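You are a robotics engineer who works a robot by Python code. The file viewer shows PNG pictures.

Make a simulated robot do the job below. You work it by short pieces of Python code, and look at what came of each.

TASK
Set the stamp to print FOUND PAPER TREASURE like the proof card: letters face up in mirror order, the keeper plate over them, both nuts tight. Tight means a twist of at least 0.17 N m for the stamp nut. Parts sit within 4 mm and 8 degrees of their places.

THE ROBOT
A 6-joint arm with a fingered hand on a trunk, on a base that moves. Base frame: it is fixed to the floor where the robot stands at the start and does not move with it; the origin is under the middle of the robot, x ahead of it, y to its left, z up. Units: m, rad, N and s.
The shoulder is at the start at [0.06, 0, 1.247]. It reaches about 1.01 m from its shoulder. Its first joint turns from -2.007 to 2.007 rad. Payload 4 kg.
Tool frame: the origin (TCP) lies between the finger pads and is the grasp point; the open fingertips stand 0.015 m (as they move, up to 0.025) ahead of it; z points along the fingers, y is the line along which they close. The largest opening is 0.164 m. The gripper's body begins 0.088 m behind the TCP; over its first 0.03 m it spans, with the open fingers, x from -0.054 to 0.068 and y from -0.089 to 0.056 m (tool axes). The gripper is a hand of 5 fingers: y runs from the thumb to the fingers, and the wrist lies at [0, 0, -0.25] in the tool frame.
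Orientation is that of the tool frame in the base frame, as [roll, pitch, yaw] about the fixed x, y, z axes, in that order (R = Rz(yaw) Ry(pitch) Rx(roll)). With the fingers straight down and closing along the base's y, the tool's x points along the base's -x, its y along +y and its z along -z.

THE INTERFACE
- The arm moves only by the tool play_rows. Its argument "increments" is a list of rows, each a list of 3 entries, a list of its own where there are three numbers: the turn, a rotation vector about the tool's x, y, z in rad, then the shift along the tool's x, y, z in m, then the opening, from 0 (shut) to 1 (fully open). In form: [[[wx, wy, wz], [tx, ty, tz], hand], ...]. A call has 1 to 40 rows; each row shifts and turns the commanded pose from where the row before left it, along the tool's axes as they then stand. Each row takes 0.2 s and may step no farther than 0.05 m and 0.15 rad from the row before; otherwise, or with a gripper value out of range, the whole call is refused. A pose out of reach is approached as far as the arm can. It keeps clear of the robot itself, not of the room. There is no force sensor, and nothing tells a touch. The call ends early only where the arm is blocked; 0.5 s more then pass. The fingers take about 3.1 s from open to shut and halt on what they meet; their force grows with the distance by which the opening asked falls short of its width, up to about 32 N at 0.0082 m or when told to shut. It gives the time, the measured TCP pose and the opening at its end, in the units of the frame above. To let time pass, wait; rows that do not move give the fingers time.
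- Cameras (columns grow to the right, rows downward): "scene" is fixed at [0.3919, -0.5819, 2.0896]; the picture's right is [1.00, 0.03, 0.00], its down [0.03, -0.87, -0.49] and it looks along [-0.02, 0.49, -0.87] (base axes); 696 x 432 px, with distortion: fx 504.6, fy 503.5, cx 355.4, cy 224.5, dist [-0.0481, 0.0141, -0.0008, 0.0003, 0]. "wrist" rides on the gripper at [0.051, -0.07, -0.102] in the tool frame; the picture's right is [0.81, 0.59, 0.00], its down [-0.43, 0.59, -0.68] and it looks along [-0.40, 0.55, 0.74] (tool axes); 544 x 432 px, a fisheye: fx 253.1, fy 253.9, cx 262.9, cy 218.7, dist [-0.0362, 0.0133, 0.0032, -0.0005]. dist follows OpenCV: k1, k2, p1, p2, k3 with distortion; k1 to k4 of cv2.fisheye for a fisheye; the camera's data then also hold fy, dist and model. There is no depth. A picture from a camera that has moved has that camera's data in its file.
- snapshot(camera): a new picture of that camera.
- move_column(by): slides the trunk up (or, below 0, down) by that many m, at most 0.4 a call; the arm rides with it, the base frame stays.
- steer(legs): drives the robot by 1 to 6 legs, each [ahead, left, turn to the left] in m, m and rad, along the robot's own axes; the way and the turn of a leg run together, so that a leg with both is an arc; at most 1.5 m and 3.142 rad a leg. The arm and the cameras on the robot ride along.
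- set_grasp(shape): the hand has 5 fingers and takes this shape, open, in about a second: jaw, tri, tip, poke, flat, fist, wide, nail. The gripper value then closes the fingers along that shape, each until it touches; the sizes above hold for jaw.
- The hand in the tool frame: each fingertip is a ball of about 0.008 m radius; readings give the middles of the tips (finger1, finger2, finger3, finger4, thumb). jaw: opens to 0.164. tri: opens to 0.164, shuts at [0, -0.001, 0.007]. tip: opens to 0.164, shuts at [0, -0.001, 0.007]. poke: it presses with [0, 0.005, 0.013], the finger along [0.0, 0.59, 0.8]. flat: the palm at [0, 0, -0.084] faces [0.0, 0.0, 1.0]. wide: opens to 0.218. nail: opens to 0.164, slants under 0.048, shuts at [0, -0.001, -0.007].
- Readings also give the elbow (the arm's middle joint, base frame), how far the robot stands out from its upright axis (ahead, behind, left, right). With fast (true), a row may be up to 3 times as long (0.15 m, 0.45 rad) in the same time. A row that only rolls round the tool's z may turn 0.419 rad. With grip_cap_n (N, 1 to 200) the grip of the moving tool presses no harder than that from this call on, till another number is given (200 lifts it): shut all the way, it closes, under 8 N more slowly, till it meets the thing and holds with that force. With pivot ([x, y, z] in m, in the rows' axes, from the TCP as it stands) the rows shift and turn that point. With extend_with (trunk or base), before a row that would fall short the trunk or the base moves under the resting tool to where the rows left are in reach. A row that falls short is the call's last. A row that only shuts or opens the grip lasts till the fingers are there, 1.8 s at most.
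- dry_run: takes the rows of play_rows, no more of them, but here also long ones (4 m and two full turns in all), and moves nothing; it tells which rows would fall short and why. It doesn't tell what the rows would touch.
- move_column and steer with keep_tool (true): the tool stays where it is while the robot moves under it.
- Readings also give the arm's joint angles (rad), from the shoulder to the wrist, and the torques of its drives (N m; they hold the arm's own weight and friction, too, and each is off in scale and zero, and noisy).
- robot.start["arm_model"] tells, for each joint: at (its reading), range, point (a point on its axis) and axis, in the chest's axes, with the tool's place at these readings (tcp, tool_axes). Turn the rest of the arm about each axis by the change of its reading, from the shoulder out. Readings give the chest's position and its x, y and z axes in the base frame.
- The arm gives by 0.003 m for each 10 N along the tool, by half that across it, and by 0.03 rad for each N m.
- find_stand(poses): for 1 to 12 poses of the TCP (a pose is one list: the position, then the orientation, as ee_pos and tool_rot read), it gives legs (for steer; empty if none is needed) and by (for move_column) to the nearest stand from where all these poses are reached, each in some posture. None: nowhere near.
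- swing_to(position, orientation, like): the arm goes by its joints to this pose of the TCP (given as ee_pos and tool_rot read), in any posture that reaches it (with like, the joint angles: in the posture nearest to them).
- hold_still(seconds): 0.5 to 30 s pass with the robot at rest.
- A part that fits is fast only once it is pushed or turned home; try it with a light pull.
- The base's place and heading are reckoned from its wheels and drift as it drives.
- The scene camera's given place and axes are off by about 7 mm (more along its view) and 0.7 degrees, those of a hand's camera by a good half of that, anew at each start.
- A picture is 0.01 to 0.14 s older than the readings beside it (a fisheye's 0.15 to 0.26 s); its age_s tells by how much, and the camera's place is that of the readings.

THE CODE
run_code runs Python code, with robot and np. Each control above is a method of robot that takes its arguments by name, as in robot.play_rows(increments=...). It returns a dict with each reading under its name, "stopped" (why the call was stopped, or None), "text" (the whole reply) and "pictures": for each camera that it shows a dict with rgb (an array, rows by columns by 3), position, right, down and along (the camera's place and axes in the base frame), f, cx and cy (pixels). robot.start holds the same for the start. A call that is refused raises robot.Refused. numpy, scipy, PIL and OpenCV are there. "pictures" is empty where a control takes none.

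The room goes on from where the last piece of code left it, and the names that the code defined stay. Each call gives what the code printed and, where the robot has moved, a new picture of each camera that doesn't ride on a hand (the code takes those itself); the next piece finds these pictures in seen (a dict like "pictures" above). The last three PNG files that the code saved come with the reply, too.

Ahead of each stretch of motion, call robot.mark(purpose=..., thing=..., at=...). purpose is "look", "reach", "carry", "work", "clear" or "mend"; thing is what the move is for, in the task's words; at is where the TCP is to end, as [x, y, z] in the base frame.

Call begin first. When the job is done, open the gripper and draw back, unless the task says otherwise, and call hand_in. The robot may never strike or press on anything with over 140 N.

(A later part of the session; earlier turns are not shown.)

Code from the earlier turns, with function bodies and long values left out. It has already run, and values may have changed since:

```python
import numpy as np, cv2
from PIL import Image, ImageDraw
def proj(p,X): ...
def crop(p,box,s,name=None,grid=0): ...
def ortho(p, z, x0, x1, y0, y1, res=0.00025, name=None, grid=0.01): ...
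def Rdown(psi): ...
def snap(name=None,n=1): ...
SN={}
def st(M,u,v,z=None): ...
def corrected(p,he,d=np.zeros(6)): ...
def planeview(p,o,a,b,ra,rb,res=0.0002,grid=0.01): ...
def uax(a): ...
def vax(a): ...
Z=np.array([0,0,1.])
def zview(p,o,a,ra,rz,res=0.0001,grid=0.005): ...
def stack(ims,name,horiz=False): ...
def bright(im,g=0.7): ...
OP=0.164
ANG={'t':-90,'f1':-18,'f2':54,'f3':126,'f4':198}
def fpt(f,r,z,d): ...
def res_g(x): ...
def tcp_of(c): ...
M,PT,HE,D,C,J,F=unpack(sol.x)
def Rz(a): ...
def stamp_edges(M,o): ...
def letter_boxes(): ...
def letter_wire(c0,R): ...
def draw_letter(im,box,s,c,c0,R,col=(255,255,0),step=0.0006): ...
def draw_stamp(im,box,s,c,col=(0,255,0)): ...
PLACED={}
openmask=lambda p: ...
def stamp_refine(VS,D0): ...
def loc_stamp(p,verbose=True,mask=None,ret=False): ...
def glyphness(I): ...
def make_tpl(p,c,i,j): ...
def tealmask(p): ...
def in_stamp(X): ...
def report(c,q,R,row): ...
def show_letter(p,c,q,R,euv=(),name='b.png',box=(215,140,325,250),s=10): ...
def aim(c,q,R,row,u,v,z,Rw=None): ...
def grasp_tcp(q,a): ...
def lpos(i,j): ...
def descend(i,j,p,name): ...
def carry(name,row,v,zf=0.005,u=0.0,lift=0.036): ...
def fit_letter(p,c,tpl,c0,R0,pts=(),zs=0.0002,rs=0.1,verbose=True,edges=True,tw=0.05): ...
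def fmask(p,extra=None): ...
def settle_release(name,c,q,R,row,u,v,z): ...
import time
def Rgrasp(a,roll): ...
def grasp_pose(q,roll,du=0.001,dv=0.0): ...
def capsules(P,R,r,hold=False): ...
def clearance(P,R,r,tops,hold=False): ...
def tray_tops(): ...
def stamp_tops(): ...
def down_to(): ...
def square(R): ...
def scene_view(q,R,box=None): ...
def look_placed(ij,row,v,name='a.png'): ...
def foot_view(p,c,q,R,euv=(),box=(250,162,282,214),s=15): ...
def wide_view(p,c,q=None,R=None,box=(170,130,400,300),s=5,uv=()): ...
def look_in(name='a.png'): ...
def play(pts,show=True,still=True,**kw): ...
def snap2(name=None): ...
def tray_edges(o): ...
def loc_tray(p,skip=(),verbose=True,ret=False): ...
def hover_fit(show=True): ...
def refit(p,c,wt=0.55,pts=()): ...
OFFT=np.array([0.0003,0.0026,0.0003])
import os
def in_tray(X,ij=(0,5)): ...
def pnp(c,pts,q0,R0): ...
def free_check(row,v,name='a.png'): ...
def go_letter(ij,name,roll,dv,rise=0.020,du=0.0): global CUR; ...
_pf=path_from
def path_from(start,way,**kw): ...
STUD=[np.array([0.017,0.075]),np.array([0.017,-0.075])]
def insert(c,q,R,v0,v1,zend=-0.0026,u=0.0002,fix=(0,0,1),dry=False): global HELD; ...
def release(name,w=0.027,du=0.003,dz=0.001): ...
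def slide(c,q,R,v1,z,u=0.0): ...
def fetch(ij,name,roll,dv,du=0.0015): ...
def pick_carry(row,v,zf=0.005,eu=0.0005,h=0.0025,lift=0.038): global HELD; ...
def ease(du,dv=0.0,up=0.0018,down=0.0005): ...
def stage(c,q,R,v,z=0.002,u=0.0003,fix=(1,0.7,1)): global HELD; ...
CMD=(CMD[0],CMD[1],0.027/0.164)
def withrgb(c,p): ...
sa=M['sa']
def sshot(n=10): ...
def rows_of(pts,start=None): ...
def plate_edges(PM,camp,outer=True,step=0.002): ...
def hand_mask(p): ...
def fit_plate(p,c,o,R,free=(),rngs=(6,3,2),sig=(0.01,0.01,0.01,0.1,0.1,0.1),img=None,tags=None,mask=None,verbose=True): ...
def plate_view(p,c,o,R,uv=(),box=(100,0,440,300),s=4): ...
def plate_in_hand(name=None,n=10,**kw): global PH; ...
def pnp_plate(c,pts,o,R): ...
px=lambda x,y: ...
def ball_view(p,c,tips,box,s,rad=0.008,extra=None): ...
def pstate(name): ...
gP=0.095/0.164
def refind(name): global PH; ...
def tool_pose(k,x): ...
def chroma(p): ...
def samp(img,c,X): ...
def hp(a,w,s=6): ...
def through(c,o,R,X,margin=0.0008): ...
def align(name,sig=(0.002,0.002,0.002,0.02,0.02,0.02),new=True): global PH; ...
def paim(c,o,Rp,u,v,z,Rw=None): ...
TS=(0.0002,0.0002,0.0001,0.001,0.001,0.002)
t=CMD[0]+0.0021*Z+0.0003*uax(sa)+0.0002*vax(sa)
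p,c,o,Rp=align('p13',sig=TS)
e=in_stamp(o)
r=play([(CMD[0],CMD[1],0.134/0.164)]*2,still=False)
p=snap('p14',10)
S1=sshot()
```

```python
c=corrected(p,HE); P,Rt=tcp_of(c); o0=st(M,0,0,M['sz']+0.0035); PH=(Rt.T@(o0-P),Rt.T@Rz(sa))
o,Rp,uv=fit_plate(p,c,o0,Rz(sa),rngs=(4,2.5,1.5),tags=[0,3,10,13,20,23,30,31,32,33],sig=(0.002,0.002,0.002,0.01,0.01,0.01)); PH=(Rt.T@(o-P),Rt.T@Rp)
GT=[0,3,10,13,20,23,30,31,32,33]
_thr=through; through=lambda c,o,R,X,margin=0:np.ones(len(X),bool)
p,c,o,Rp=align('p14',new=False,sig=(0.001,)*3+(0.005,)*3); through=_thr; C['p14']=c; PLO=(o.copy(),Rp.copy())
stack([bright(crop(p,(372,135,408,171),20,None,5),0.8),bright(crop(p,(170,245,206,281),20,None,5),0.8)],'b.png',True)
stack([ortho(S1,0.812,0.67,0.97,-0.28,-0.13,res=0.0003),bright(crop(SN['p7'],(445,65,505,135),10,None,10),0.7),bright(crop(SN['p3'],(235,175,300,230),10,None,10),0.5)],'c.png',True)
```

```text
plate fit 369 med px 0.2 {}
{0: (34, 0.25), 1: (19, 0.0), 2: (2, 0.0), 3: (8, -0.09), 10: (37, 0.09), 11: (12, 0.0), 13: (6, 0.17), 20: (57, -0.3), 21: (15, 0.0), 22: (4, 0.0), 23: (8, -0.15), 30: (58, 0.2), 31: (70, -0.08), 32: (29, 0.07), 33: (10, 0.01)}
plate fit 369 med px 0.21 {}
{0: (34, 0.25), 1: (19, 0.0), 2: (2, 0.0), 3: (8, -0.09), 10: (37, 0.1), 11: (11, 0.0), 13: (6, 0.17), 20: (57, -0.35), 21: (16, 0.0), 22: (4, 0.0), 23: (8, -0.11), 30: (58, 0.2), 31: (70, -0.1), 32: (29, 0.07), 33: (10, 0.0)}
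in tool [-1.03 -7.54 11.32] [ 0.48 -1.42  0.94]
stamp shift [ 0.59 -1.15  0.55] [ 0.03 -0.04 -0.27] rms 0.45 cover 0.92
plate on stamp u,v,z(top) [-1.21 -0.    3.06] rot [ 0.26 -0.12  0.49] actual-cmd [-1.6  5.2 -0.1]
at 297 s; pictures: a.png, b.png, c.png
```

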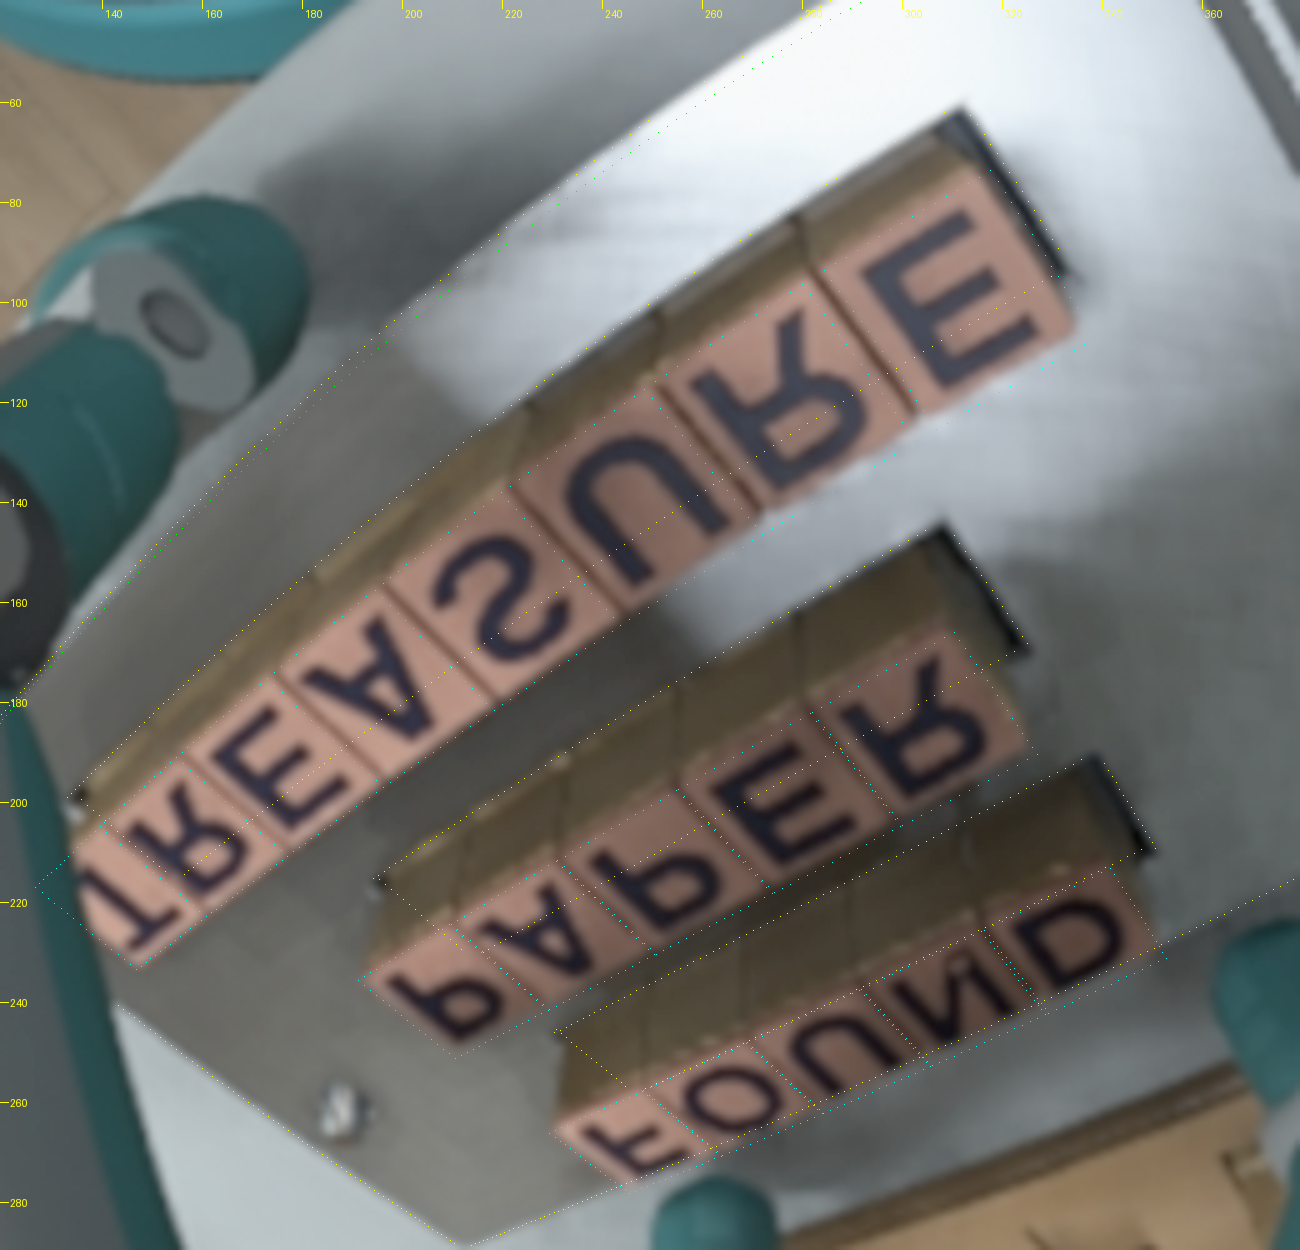

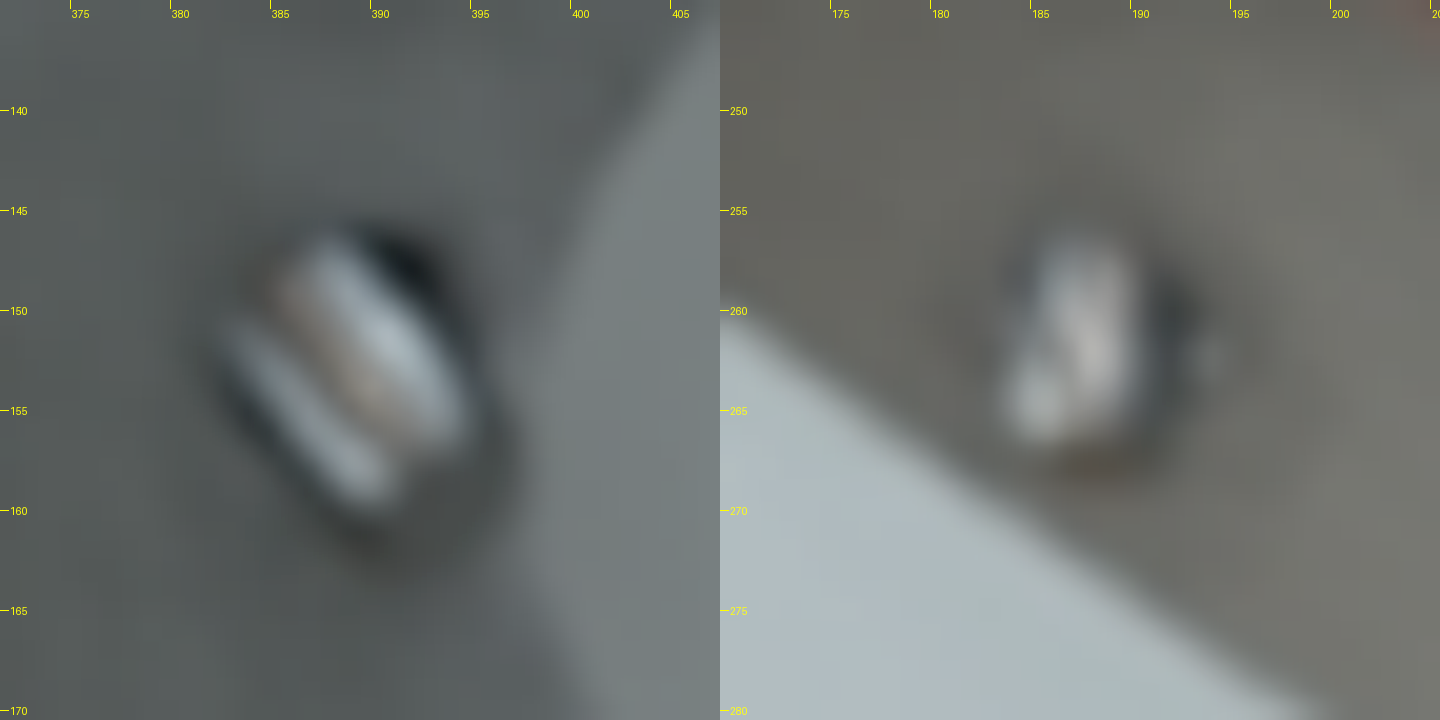

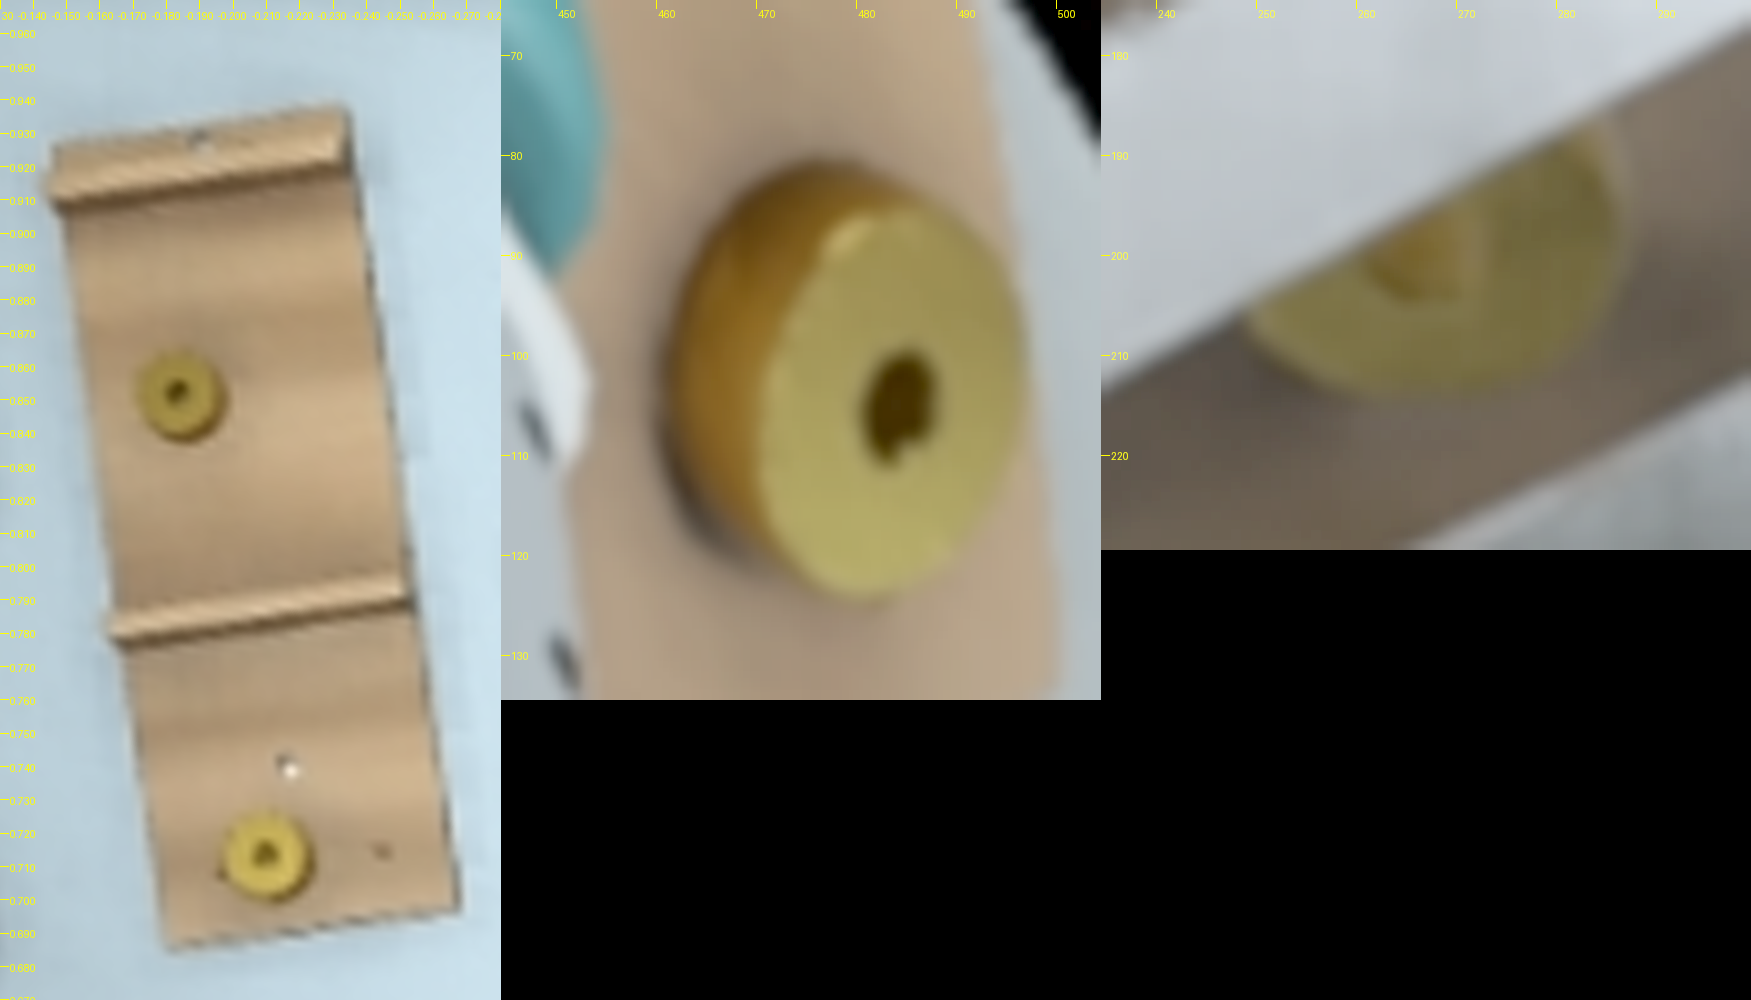

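```python
import inspect
S=sshot()
from PIL import Image
import cv2
Image.fromarray(cv2.resize(S['rgb'],None,fx=2,fy=2,interpolation=cv2.INTER_CUBIC)).save('scene.png')
Image.fromarray(cv2.resize(SN['p14']['rgb'],None,fx=2,fy=2,interpolation=cv2.INTER_CUBIC)).save('p14.png')
print(robot.start['text'])
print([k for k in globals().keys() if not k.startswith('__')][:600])
```

```text
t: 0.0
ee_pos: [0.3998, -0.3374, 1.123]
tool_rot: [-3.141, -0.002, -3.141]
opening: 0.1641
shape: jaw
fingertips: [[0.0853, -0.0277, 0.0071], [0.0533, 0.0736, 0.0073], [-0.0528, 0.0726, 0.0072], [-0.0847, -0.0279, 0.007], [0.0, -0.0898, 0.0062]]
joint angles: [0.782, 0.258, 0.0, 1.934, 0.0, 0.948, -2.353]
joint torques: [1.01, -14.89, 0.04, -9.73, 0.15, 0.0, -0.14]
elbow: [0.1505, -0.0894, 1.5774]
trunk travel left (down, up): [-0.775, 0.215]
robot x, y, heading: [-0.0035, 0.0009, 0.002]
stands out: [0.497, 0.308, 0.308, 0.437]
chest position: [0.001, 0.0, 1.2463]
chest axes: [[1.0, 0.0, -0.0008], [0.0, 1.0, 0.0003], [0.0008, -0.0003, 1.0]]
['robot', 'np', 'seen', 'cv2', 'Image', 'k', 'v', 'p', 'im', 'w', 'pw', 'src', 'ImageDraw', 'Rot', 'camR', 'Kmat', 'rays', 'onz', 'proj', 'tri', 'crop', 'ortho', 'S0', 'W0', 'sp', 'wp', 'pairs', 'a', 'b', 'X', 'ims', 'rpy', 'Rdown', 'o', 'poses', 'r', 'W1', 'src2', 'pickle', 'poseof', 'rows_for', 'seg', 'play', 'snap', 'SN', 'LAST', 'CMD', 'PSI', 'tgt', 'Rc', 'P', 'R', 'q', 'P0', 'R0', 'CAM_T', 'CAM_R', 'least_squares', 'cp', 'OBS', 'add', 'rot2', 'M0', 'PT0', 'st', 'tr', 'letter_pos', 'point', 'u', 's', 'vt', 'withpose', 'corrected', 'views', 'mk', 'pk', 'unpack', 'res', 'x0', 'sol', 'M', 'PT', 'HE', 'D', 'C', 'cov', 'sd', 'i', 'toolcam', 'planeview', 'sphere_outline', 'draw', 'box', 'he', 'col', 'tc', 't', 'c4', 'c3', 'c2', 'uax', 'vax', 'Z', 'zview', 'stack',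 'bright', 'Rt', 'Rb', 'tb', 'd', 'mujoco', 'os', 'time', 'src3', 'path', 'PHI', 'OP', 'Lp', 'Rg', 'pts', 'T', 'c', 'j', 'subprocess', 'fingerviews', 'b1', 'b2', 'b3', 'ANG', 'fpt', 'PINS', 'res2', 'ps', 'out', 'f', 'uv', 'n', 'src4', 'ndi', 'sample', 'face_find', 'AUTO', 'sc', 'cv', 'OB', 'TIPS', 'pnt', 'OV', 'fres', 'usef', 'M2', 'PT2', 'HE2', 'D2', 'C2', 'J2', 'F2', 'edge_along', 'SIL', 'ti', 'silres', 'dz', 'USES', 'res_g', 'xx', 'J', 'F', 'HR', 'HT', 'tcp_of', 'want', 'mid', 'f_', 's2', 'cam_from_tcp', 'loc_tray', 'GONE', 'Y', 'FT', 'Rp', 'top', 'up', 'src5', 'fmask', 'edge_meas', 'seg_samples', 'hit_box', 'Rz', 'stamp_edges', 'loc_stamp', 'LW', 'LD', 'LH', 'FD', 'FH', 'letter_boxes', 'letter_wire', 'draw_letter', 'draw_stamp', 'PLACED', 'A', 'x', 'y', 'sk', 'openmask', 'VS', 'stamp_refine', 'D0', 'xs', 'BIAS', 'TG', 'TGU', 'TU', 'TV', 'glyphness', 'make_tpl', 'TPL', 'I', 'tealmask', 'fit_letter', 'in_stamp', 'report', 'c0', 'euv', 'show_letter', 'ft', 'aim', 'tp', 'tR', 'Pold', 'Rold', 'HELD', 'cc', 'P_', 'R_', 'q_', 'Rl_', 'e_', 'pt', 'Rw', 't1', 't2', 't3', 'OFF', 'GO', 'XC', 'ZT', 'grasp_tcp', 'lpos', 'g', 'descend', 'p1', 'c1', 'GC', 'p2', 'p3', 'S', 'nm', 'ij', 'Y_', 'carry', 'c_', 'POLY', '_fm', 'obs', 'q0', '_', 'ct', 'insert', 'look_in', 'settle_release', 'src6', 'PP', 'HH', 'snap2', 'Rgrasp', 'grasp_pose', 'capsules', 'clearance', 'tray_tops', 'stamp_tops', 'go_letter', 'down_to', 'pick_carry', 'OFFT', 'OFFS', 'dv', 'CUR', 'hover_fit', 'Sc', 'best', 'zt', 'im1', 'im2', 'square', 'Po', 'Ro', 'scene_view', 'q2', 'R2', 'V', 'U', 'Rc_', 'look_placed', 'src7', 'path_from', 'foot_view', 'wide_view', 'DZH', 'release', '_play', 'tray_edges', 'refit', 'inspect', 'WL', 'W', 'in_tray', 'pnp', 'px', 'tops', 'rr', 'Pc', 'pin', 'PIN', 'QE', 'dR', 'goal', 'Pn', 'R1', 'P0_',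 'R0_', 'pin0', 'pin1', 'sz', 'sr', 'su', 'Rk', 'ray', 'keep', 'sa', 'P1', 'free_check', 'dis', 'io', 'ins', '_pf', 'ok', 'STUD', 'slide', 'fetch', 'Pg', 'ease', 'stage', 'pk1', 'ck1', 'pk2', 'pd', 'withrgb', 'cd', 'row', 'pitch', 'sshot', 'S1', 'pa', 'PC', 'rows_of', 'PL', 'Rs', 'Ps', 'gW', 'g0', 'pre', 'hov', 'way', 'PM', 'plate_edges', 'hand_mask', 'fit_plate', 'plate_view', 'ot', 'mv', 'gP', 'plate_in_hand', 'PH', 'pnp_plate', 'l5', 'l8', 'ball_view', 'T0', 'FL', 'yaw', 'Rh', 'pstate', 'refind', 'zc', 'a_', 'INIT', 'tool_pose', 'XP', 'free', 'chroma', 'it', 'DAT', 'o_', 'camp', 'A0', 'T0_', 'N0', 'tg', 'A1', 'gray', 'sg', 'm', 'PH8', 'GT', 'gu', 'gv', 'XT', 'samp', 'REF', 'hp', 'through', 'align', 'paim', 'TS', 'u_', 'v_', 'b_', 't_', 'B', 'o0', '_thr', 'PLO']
at 297 s; pictures: scene.png, p14.png
```

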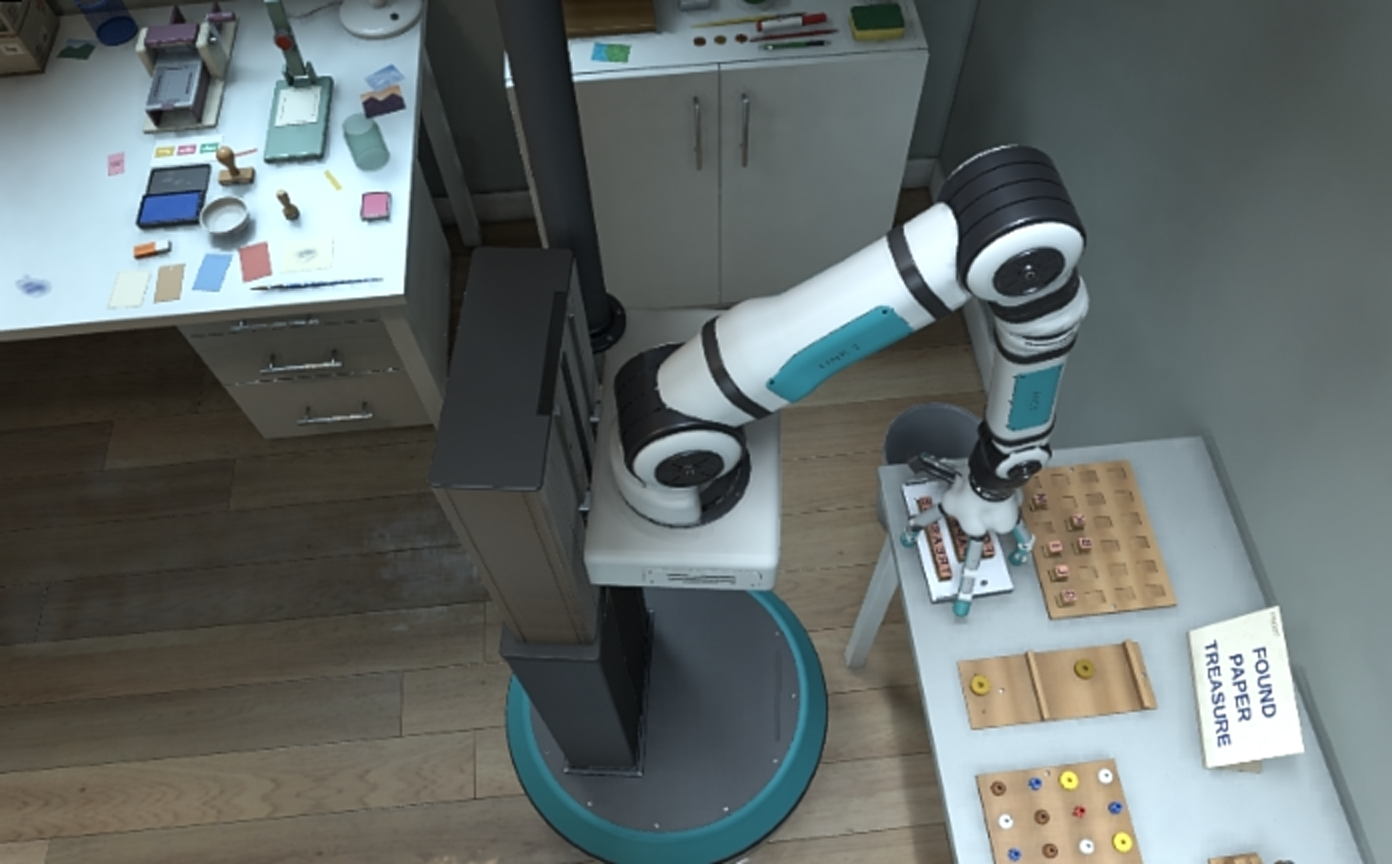

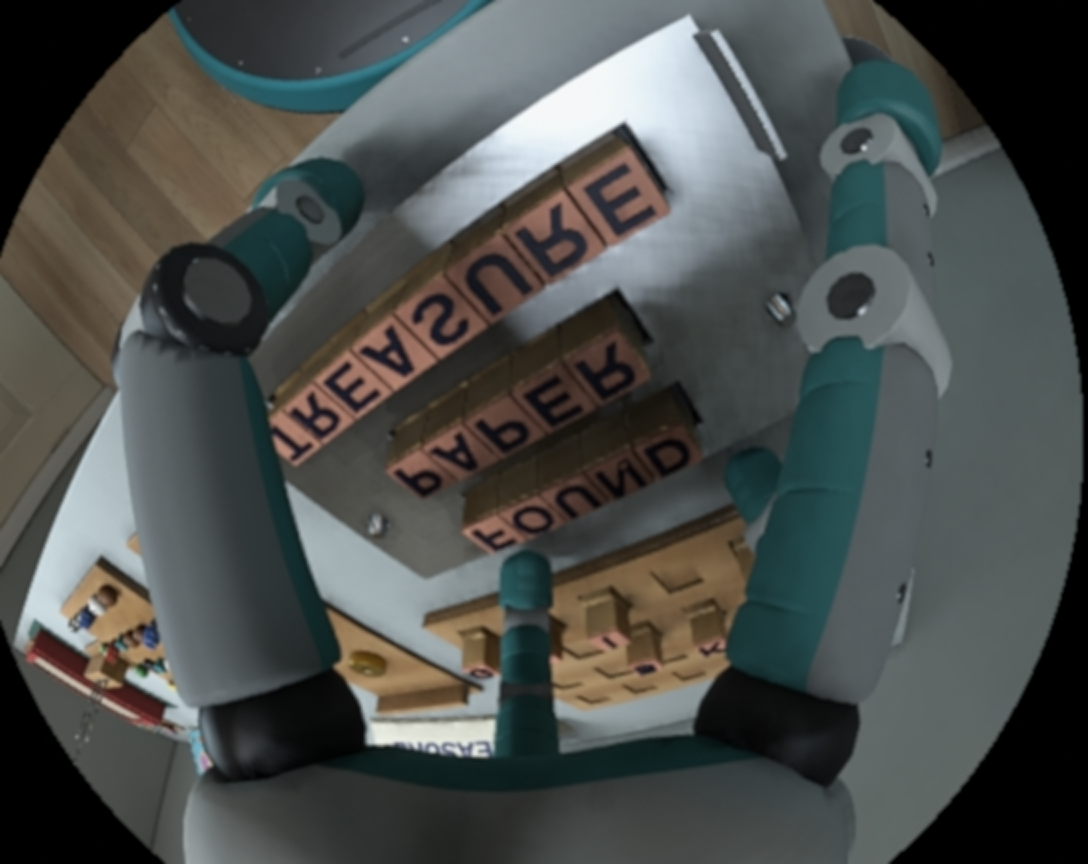

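```python
print(STUD, M['sp'], PLACED)
N1=np.array([0.7136,-0.2095,0.812]); N2=np.array([0.852,-0.184,0.812])
print(list(C.keys()))
def camof(k): return C[k] if k in C else corrected(SN[k],HE)
for k in SN:
    if k=='S': continue
    c=camof(k)
    out=[]
    for N in (N1,N2):
        d=N-c['position']; uv=proj(c,N[None])[0]
        out.append((round(float(np.linalg.norm(d)),3),uv.round().tolist(),round(float(np.degrees(np.arcsin(-d[2]/np.linalg.norm(d)))))))
    print(k,k in C,out)
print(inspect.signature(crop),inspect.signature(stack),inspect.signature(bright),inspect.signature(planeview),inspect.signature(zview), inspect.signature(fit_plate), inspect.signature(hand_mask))
```

```text
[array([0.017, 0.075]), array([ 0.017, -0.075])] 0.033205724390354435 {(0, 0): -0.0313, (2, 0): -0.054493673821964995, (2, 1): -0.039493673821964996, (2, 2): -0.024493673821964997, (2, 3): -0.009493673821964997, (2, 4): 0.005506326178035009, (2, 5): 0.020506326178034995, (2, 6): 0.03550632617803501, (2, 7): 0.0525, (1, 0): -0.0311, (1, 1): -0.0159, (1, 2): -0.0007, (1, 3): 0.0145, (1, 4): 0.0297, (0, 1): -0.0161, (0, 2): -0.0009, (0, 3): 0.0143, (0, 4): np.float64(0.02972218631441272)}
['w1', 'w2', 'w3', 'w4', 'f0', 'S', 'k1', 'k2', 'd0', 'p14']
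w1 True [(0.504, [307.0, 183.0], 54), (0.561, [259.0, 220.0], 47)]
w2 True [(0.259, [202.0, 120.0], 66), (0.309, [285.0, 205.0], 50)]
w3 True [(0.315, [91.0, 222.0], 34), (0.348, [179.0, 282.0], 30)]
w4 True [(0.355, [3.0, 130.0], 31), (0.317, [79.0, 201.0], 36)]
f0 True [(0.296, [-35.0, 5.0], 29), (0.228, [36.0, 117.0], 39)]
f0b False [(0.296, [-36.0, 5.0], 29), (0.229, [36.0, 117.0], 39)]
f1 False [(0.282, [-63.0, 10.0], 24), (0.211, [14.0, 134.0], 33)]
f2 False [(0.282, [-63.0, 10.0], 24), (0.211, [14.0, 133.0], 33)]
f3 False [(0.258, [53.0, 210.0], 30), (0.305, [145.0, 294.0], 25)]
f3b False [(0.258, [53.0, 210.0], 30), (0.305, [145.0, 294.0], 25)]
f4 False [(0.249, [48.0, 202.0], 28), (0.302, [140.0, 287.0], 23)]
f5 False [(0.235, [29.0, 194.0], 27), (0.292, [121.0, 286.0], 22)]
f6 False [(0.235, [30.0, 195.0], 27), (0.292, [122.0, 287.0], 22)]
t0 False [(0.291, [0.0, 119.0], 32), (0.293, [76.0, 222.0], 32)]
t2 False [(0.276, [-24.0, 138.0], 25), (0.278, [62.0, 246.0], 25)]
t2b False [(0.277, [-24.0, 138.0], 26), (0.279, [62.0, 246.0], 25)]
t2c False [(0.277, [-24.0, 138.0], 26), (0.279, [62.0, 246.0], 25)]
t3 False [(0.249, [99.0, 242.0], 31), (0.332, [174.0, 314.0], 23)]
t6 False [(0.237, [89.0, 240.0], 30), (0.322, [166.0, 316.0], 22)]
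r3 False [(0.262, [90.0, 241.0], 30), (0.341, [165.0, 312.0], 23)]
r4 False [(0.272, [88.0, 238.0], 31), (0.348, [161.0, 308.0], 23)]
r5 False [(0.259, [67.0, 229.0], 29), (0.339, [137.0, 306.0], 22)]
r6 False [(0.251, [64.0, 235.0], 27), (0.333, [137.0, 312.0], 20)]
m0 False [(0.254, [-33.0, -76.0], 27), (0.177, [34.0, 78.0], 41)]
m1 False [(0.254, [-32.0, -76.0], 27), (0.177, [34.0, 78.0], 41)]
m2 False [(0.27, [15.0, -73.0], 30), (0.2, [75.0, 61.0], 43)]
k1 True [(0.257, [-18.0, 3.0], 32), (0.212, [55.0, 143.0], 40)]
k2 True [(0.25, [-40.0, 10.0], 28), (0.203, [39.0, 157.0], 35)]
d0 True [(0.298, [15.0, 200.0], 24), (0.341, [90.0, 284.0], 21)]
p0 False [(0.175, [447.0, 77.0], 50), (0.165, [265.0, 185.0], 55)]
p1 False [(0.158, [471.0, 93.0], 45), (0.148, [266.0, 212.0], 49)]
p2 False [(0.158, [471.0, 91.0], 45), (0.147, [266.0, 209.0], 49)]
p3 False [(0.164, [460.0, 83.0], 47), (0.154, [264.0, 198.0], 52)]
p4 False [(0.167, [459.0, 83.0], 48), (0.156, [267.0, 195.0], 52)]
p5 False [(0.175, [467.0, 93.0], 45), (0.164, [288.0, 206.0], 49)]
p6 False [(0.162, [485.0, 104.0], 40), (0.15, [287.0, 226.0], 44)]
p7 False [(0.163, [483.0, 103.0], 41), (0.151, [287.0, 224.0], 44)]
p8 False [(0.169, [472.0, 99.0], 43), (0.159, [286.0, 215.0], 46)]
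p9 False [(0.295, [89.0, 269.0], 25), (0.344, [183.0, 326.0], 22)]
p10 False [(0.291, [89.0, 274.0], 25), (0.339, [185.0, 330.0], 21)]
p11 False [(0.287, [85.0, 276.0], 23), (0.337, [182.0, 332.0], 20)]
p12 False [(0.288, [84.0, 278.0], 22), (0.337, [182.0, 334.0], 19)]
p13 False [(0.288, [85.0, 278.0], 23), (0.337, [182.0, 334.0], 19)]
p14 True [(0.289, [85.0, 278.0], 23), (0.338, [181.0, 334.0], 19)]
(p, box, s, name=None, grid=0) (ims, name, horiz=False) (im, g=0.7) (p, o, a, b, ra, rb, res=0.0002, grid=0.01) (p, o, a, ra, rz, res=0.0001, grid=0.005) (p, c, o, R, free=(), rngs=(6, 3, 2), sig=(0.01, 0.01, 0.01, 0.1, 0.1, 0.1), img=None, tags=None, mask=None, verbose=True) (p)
at 297 s; pictures: none, as the robot has not moved
```

```python
ims=[]
for k,N in (('w2',N1),('w2',N2),('m0',N2),('k2',N2),('t6',N1),('p14',N2),('p1',N1),('p6',N1)):
    c=camof(k); uv=proj(c,N[None])[0].round().astype(int); 
    box=(uv[0]-30,uv[1]-30,uv[0]+30,uv[1]+30)
    ims.append(bright(crop(SN[k],box,6,None,0)))
stack([stack(ims[:4],'a.png',True) or Image.open('a.png').copy(), stack(ims[4:],'b.png',True) or Image.open('b.png').copy()],'c.png')
os.remove('a.png'); os.remove('b.png')
```

```text
at 297 s; pictures: c.png
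```

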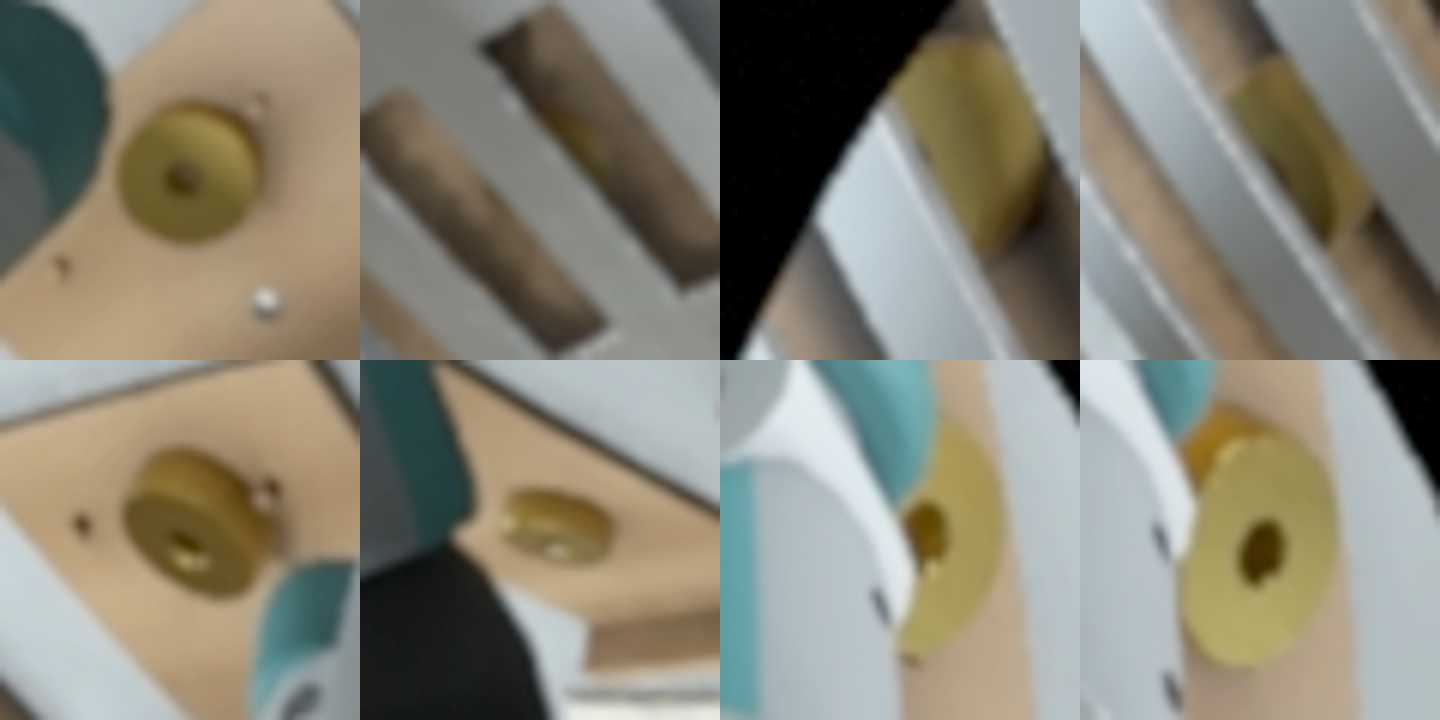

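```python
robot.mark(purpose='clear',thing='keeper plate',at=[0.7067,-0.0025,0.866])
P0,R0,g0=CMD
r=play([(P0+[0,0,z],R0,g0) for z in (0.004,0.015,0.029,0.038,0.041)],still=False)
r=robot.set_grasp(shape='jaw'); LAST=r; CMD=(CMD[0],CMD[1],1.0); print(r['t'],r['opening'],r['fingertips'],r['ee_pos'])
NO=0.042/OP
tgt=np.r_[N1[:2],0.845]-OFFT; Rn=Rdown(1.65)
pts=_pf(CMD,[(np.r_[tgt[:2],0.866],Rn,NO),(tgt,Rn,NO)],vmax=0.035,wmax=0.13,r=0.012)
print(len(pts)); 
for p_,R_,g_ in pts: print(p_.round(4),round(float(np.arctan2(R_[1,1],R_[0,1])),2),round(g_,2))
print(robot.dry_run(increments=rows_of(pts))['text'])
```

```text
t 298.1 pos [7.062e-01 4.000e-04 8.651e-01] err mm [-0.5  2.9 -0.5] rot err [ 0.0004 -0.0036 -0.0015] open 0.1347
299.0 0.1627 [[0.0863, -0.0279, 0.0063], [0.0534, 0.0731, 0.0063], [-0.0522, 0.0728, 0.0058], [-0.0871, -0.0279, 0.0054], [0.0006, -0.0903, 0.0061]] [0.7063, 0.0003, 0.8648]
15
[ 0.7068 -0.0059  0.8656] 0.2 0.99
[ 0.7072 -0.0189  0.8656] 0.29 0.94
[ 0.7078 -0.0372  0.8657] 0.42 0.88
[ 0.7083 -0.0555  0.8657] 0.55 0.81
[ 0.7089 -0.0738  0.8657] 0.67 0.75
[ 0.7095 -0.092   0.8658] 0.8 0.68
[ 0.7101 -0.1103  0.8658] 0.93 0.62
[ 0.7107 -0.1286  0.8658] 1.06 0.55
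[ 0.7112 -0.1469  0.8659] 1.19 0.49
[ 0.7118 -0.1652  0.8659] 1.32 0.42
[ 0.7124 -0.1835  0.8659] 1.45 0.36
[ 0.713  -0.2018  0.866 ] 1.58 0.29
[ 0.7133 -0.2121  0.8591] 1.65 0.26
[ 0.7133 -0.2121  0.847 ] 1.65 0.26
[ 0.7133 -0.2121  0.8447] 1.65 0.26
every row is in reach
fingertips at the last pose, as now bent (base frame): [[0.629, -0.244, 0.839], [0.654, -0.141, 0.839], [0.76, -0.133, 0.84], [0.802, -0.231, 0.839], [0.72, -0.299, 0.839]]
at 299 s; pictures: scene
```

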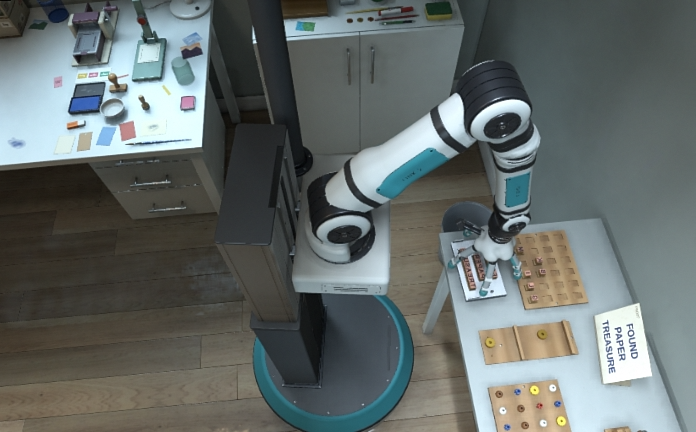

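```python
time.sleep(0.3); snap('n0',8)
robot.mark(purpose='reach',thing='nut 1',at=[N1[0],N1[1],0.820])
r=play(pts,still=False); print(r['fingertips'],r['joint angles'],r['joint torques'])
time.sleep(0.4); p=snap('n1',8)
Image.fromarray(cv2.resize(SN['n0']['rgb'],None,fx=2,fy=2,interpolation=cv2.INTER_CUBIC)).save('n0.png')
Image.fromarray(cv2.resize(p['rgb'],None,fx=2,fy=2,interpolation=cv2.INTER_CUBIC)).save('n1.png')
```

```text
t 302.5 pos [ 0.7124 -0.2098  0.8466] err mm [-0.9  2.3  1.9] rot err [ 0.0048 -0.0026 -0.0026] open 0.0423
[[0.0229, -0.007, 0.0039], [0.0124, 0.0184, 0.0043], [-0.013, 0.0194, 0.0037], [-0.022, -0.0075, 0.004], [-0.0002, -0.0245, 0.005]] [0.333, 0.744, 0.0, 2.159, 0.026, 0.236, -2.007] [0.71, -17.54, 0.0, -4.03, 0.1, -0.02, -0.03]
at 302 s; pictures: scene, n0.png, n1.png
```

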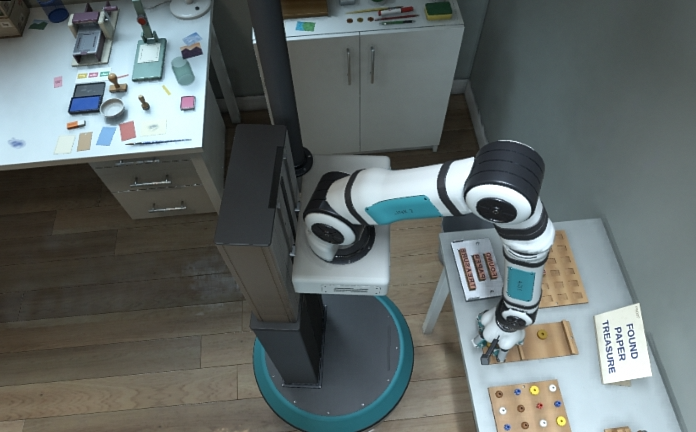

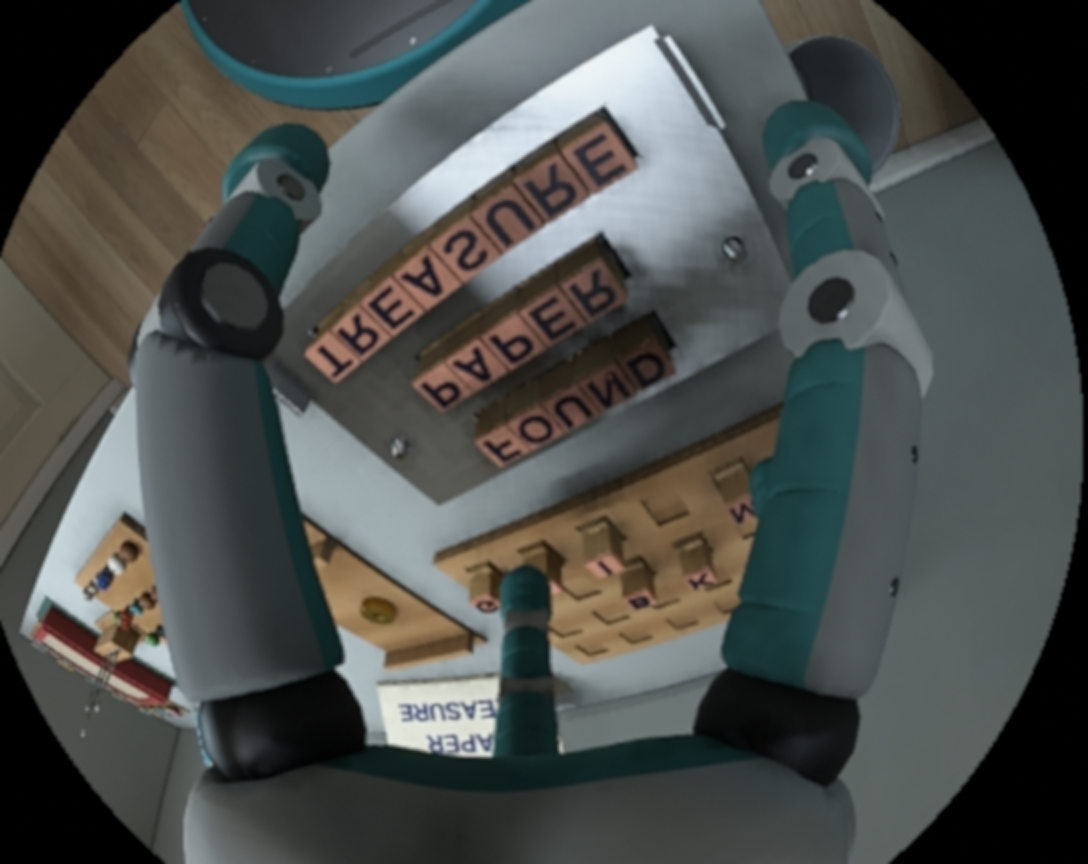

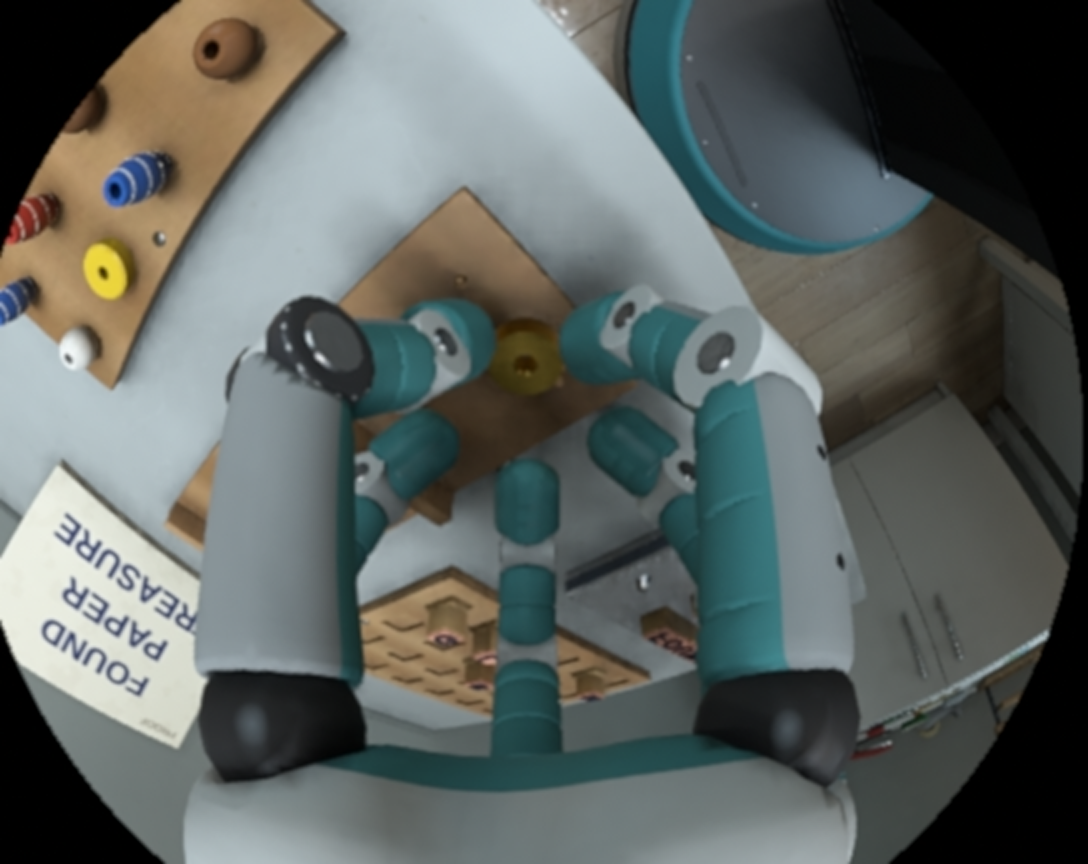

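```python
p=SN['n1']; c=corrected(p,HE); Pt,Rt=tcp_of(c); print(Pt,p['tcp'][0])
box=(170,130,370,300); s=6
im=bright(crop(p,box,s,None,10),0.6)
d=ImageDraw.Draw(im)
def dot(im,box,s,c,X,col=(255,0,0)):
    d=ImageDraw.Draw(im)
    for u,v in proj(c,np.atleast_2d(X)):
        x=(u-box[0]+.5)*s; y=(v-box[1]+.5)*s; d.ellipse((x-1,y-1,x+1,y+1),fill=col)
def sph(c,X,r,n=40):
    w=X-c['position']; L=np.linalg.norm(w); w=w/L; a=np.cross(w,[0.3,0.2,1]); a/=np.linalg.norm(a); b=np.cross(w,a); t=np.linspace(0,2*np.pi,n,endpoint=False)
    return X-w*r*r/L+r*np.sqrt(1-(r/L)**2)*(np.cos(t)[:,None]*a+np.sin(t)[:,None]*b)
def circ(X,r,n=60,R=np.eye(3)):
    t=np.linspace(0,2*np.pi,n,endpoint=False); return X+(r*np.c_[np.cos(t),np.sin(t),0*t])@R.T
for tp in p['tips']: dot(im,box,s,c,sph(c,Pt+Rt@tp,0.008))
dot(im,box,s,c,circ(N1,0.012),(255,255,0)); dot(im,box,s,c,circ(N1,0.003,20),(255,255,0))
im.save('z.png'); print(ANG)
```

```text
[ 0.71266199 -0.2090781   0.84610148] [ 0.7124 -0.2098  0.8466]
{'t': -90, 'f1': -18, 'f2': 54, 'f3': 126, 'f4': 198}
at 302 s; pictures: z.png
```

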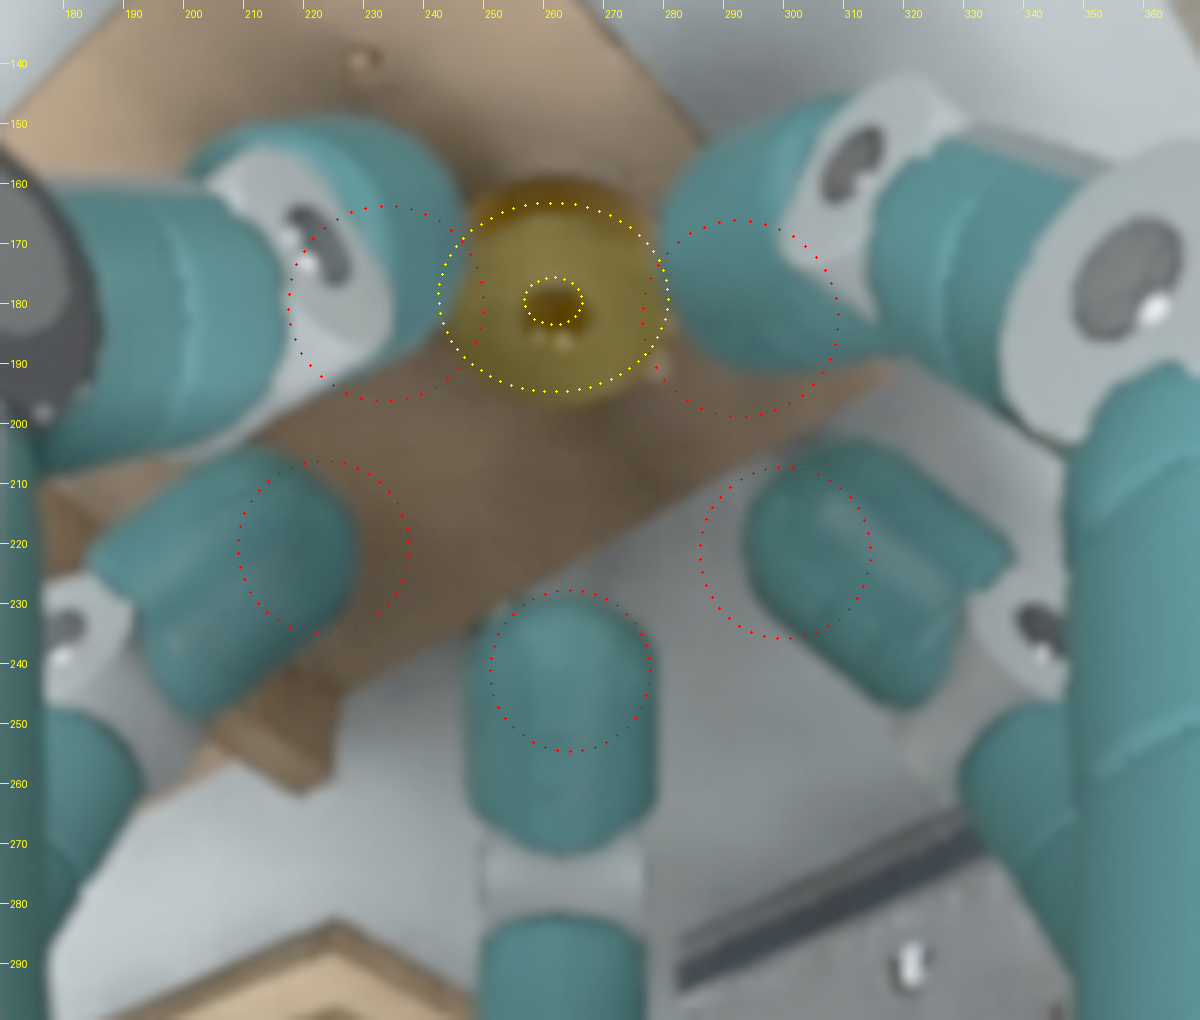

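```python
r=robot.snapshot(camera='wrist'); print(r['text'])
```

```text
taken
at 302 s; pictures: none, as the robot has not moved
```

```python
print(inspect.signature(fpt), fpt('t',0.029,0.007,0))
im=bright(crop(p,box,s,None,10),0.6)
for f in ANG:
    t=np.radians(32 if f=='t' else 45)
    dot(im,box,s,c,sph(c,Pt+Rt@fpt(f,0.029,0.007,0),0.008))
    dot(im,box,s,c,sph(c,Pt+Rt@fpt(f,0.029+0.012*np.sin(t),0.007-0.012*np.cos(t),0),0.008),(255,0,255))
im.save('z.png')
```

```text
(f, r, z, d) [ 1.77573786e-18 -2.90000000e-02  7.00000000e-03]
at 302 s; pictures: z.png
```

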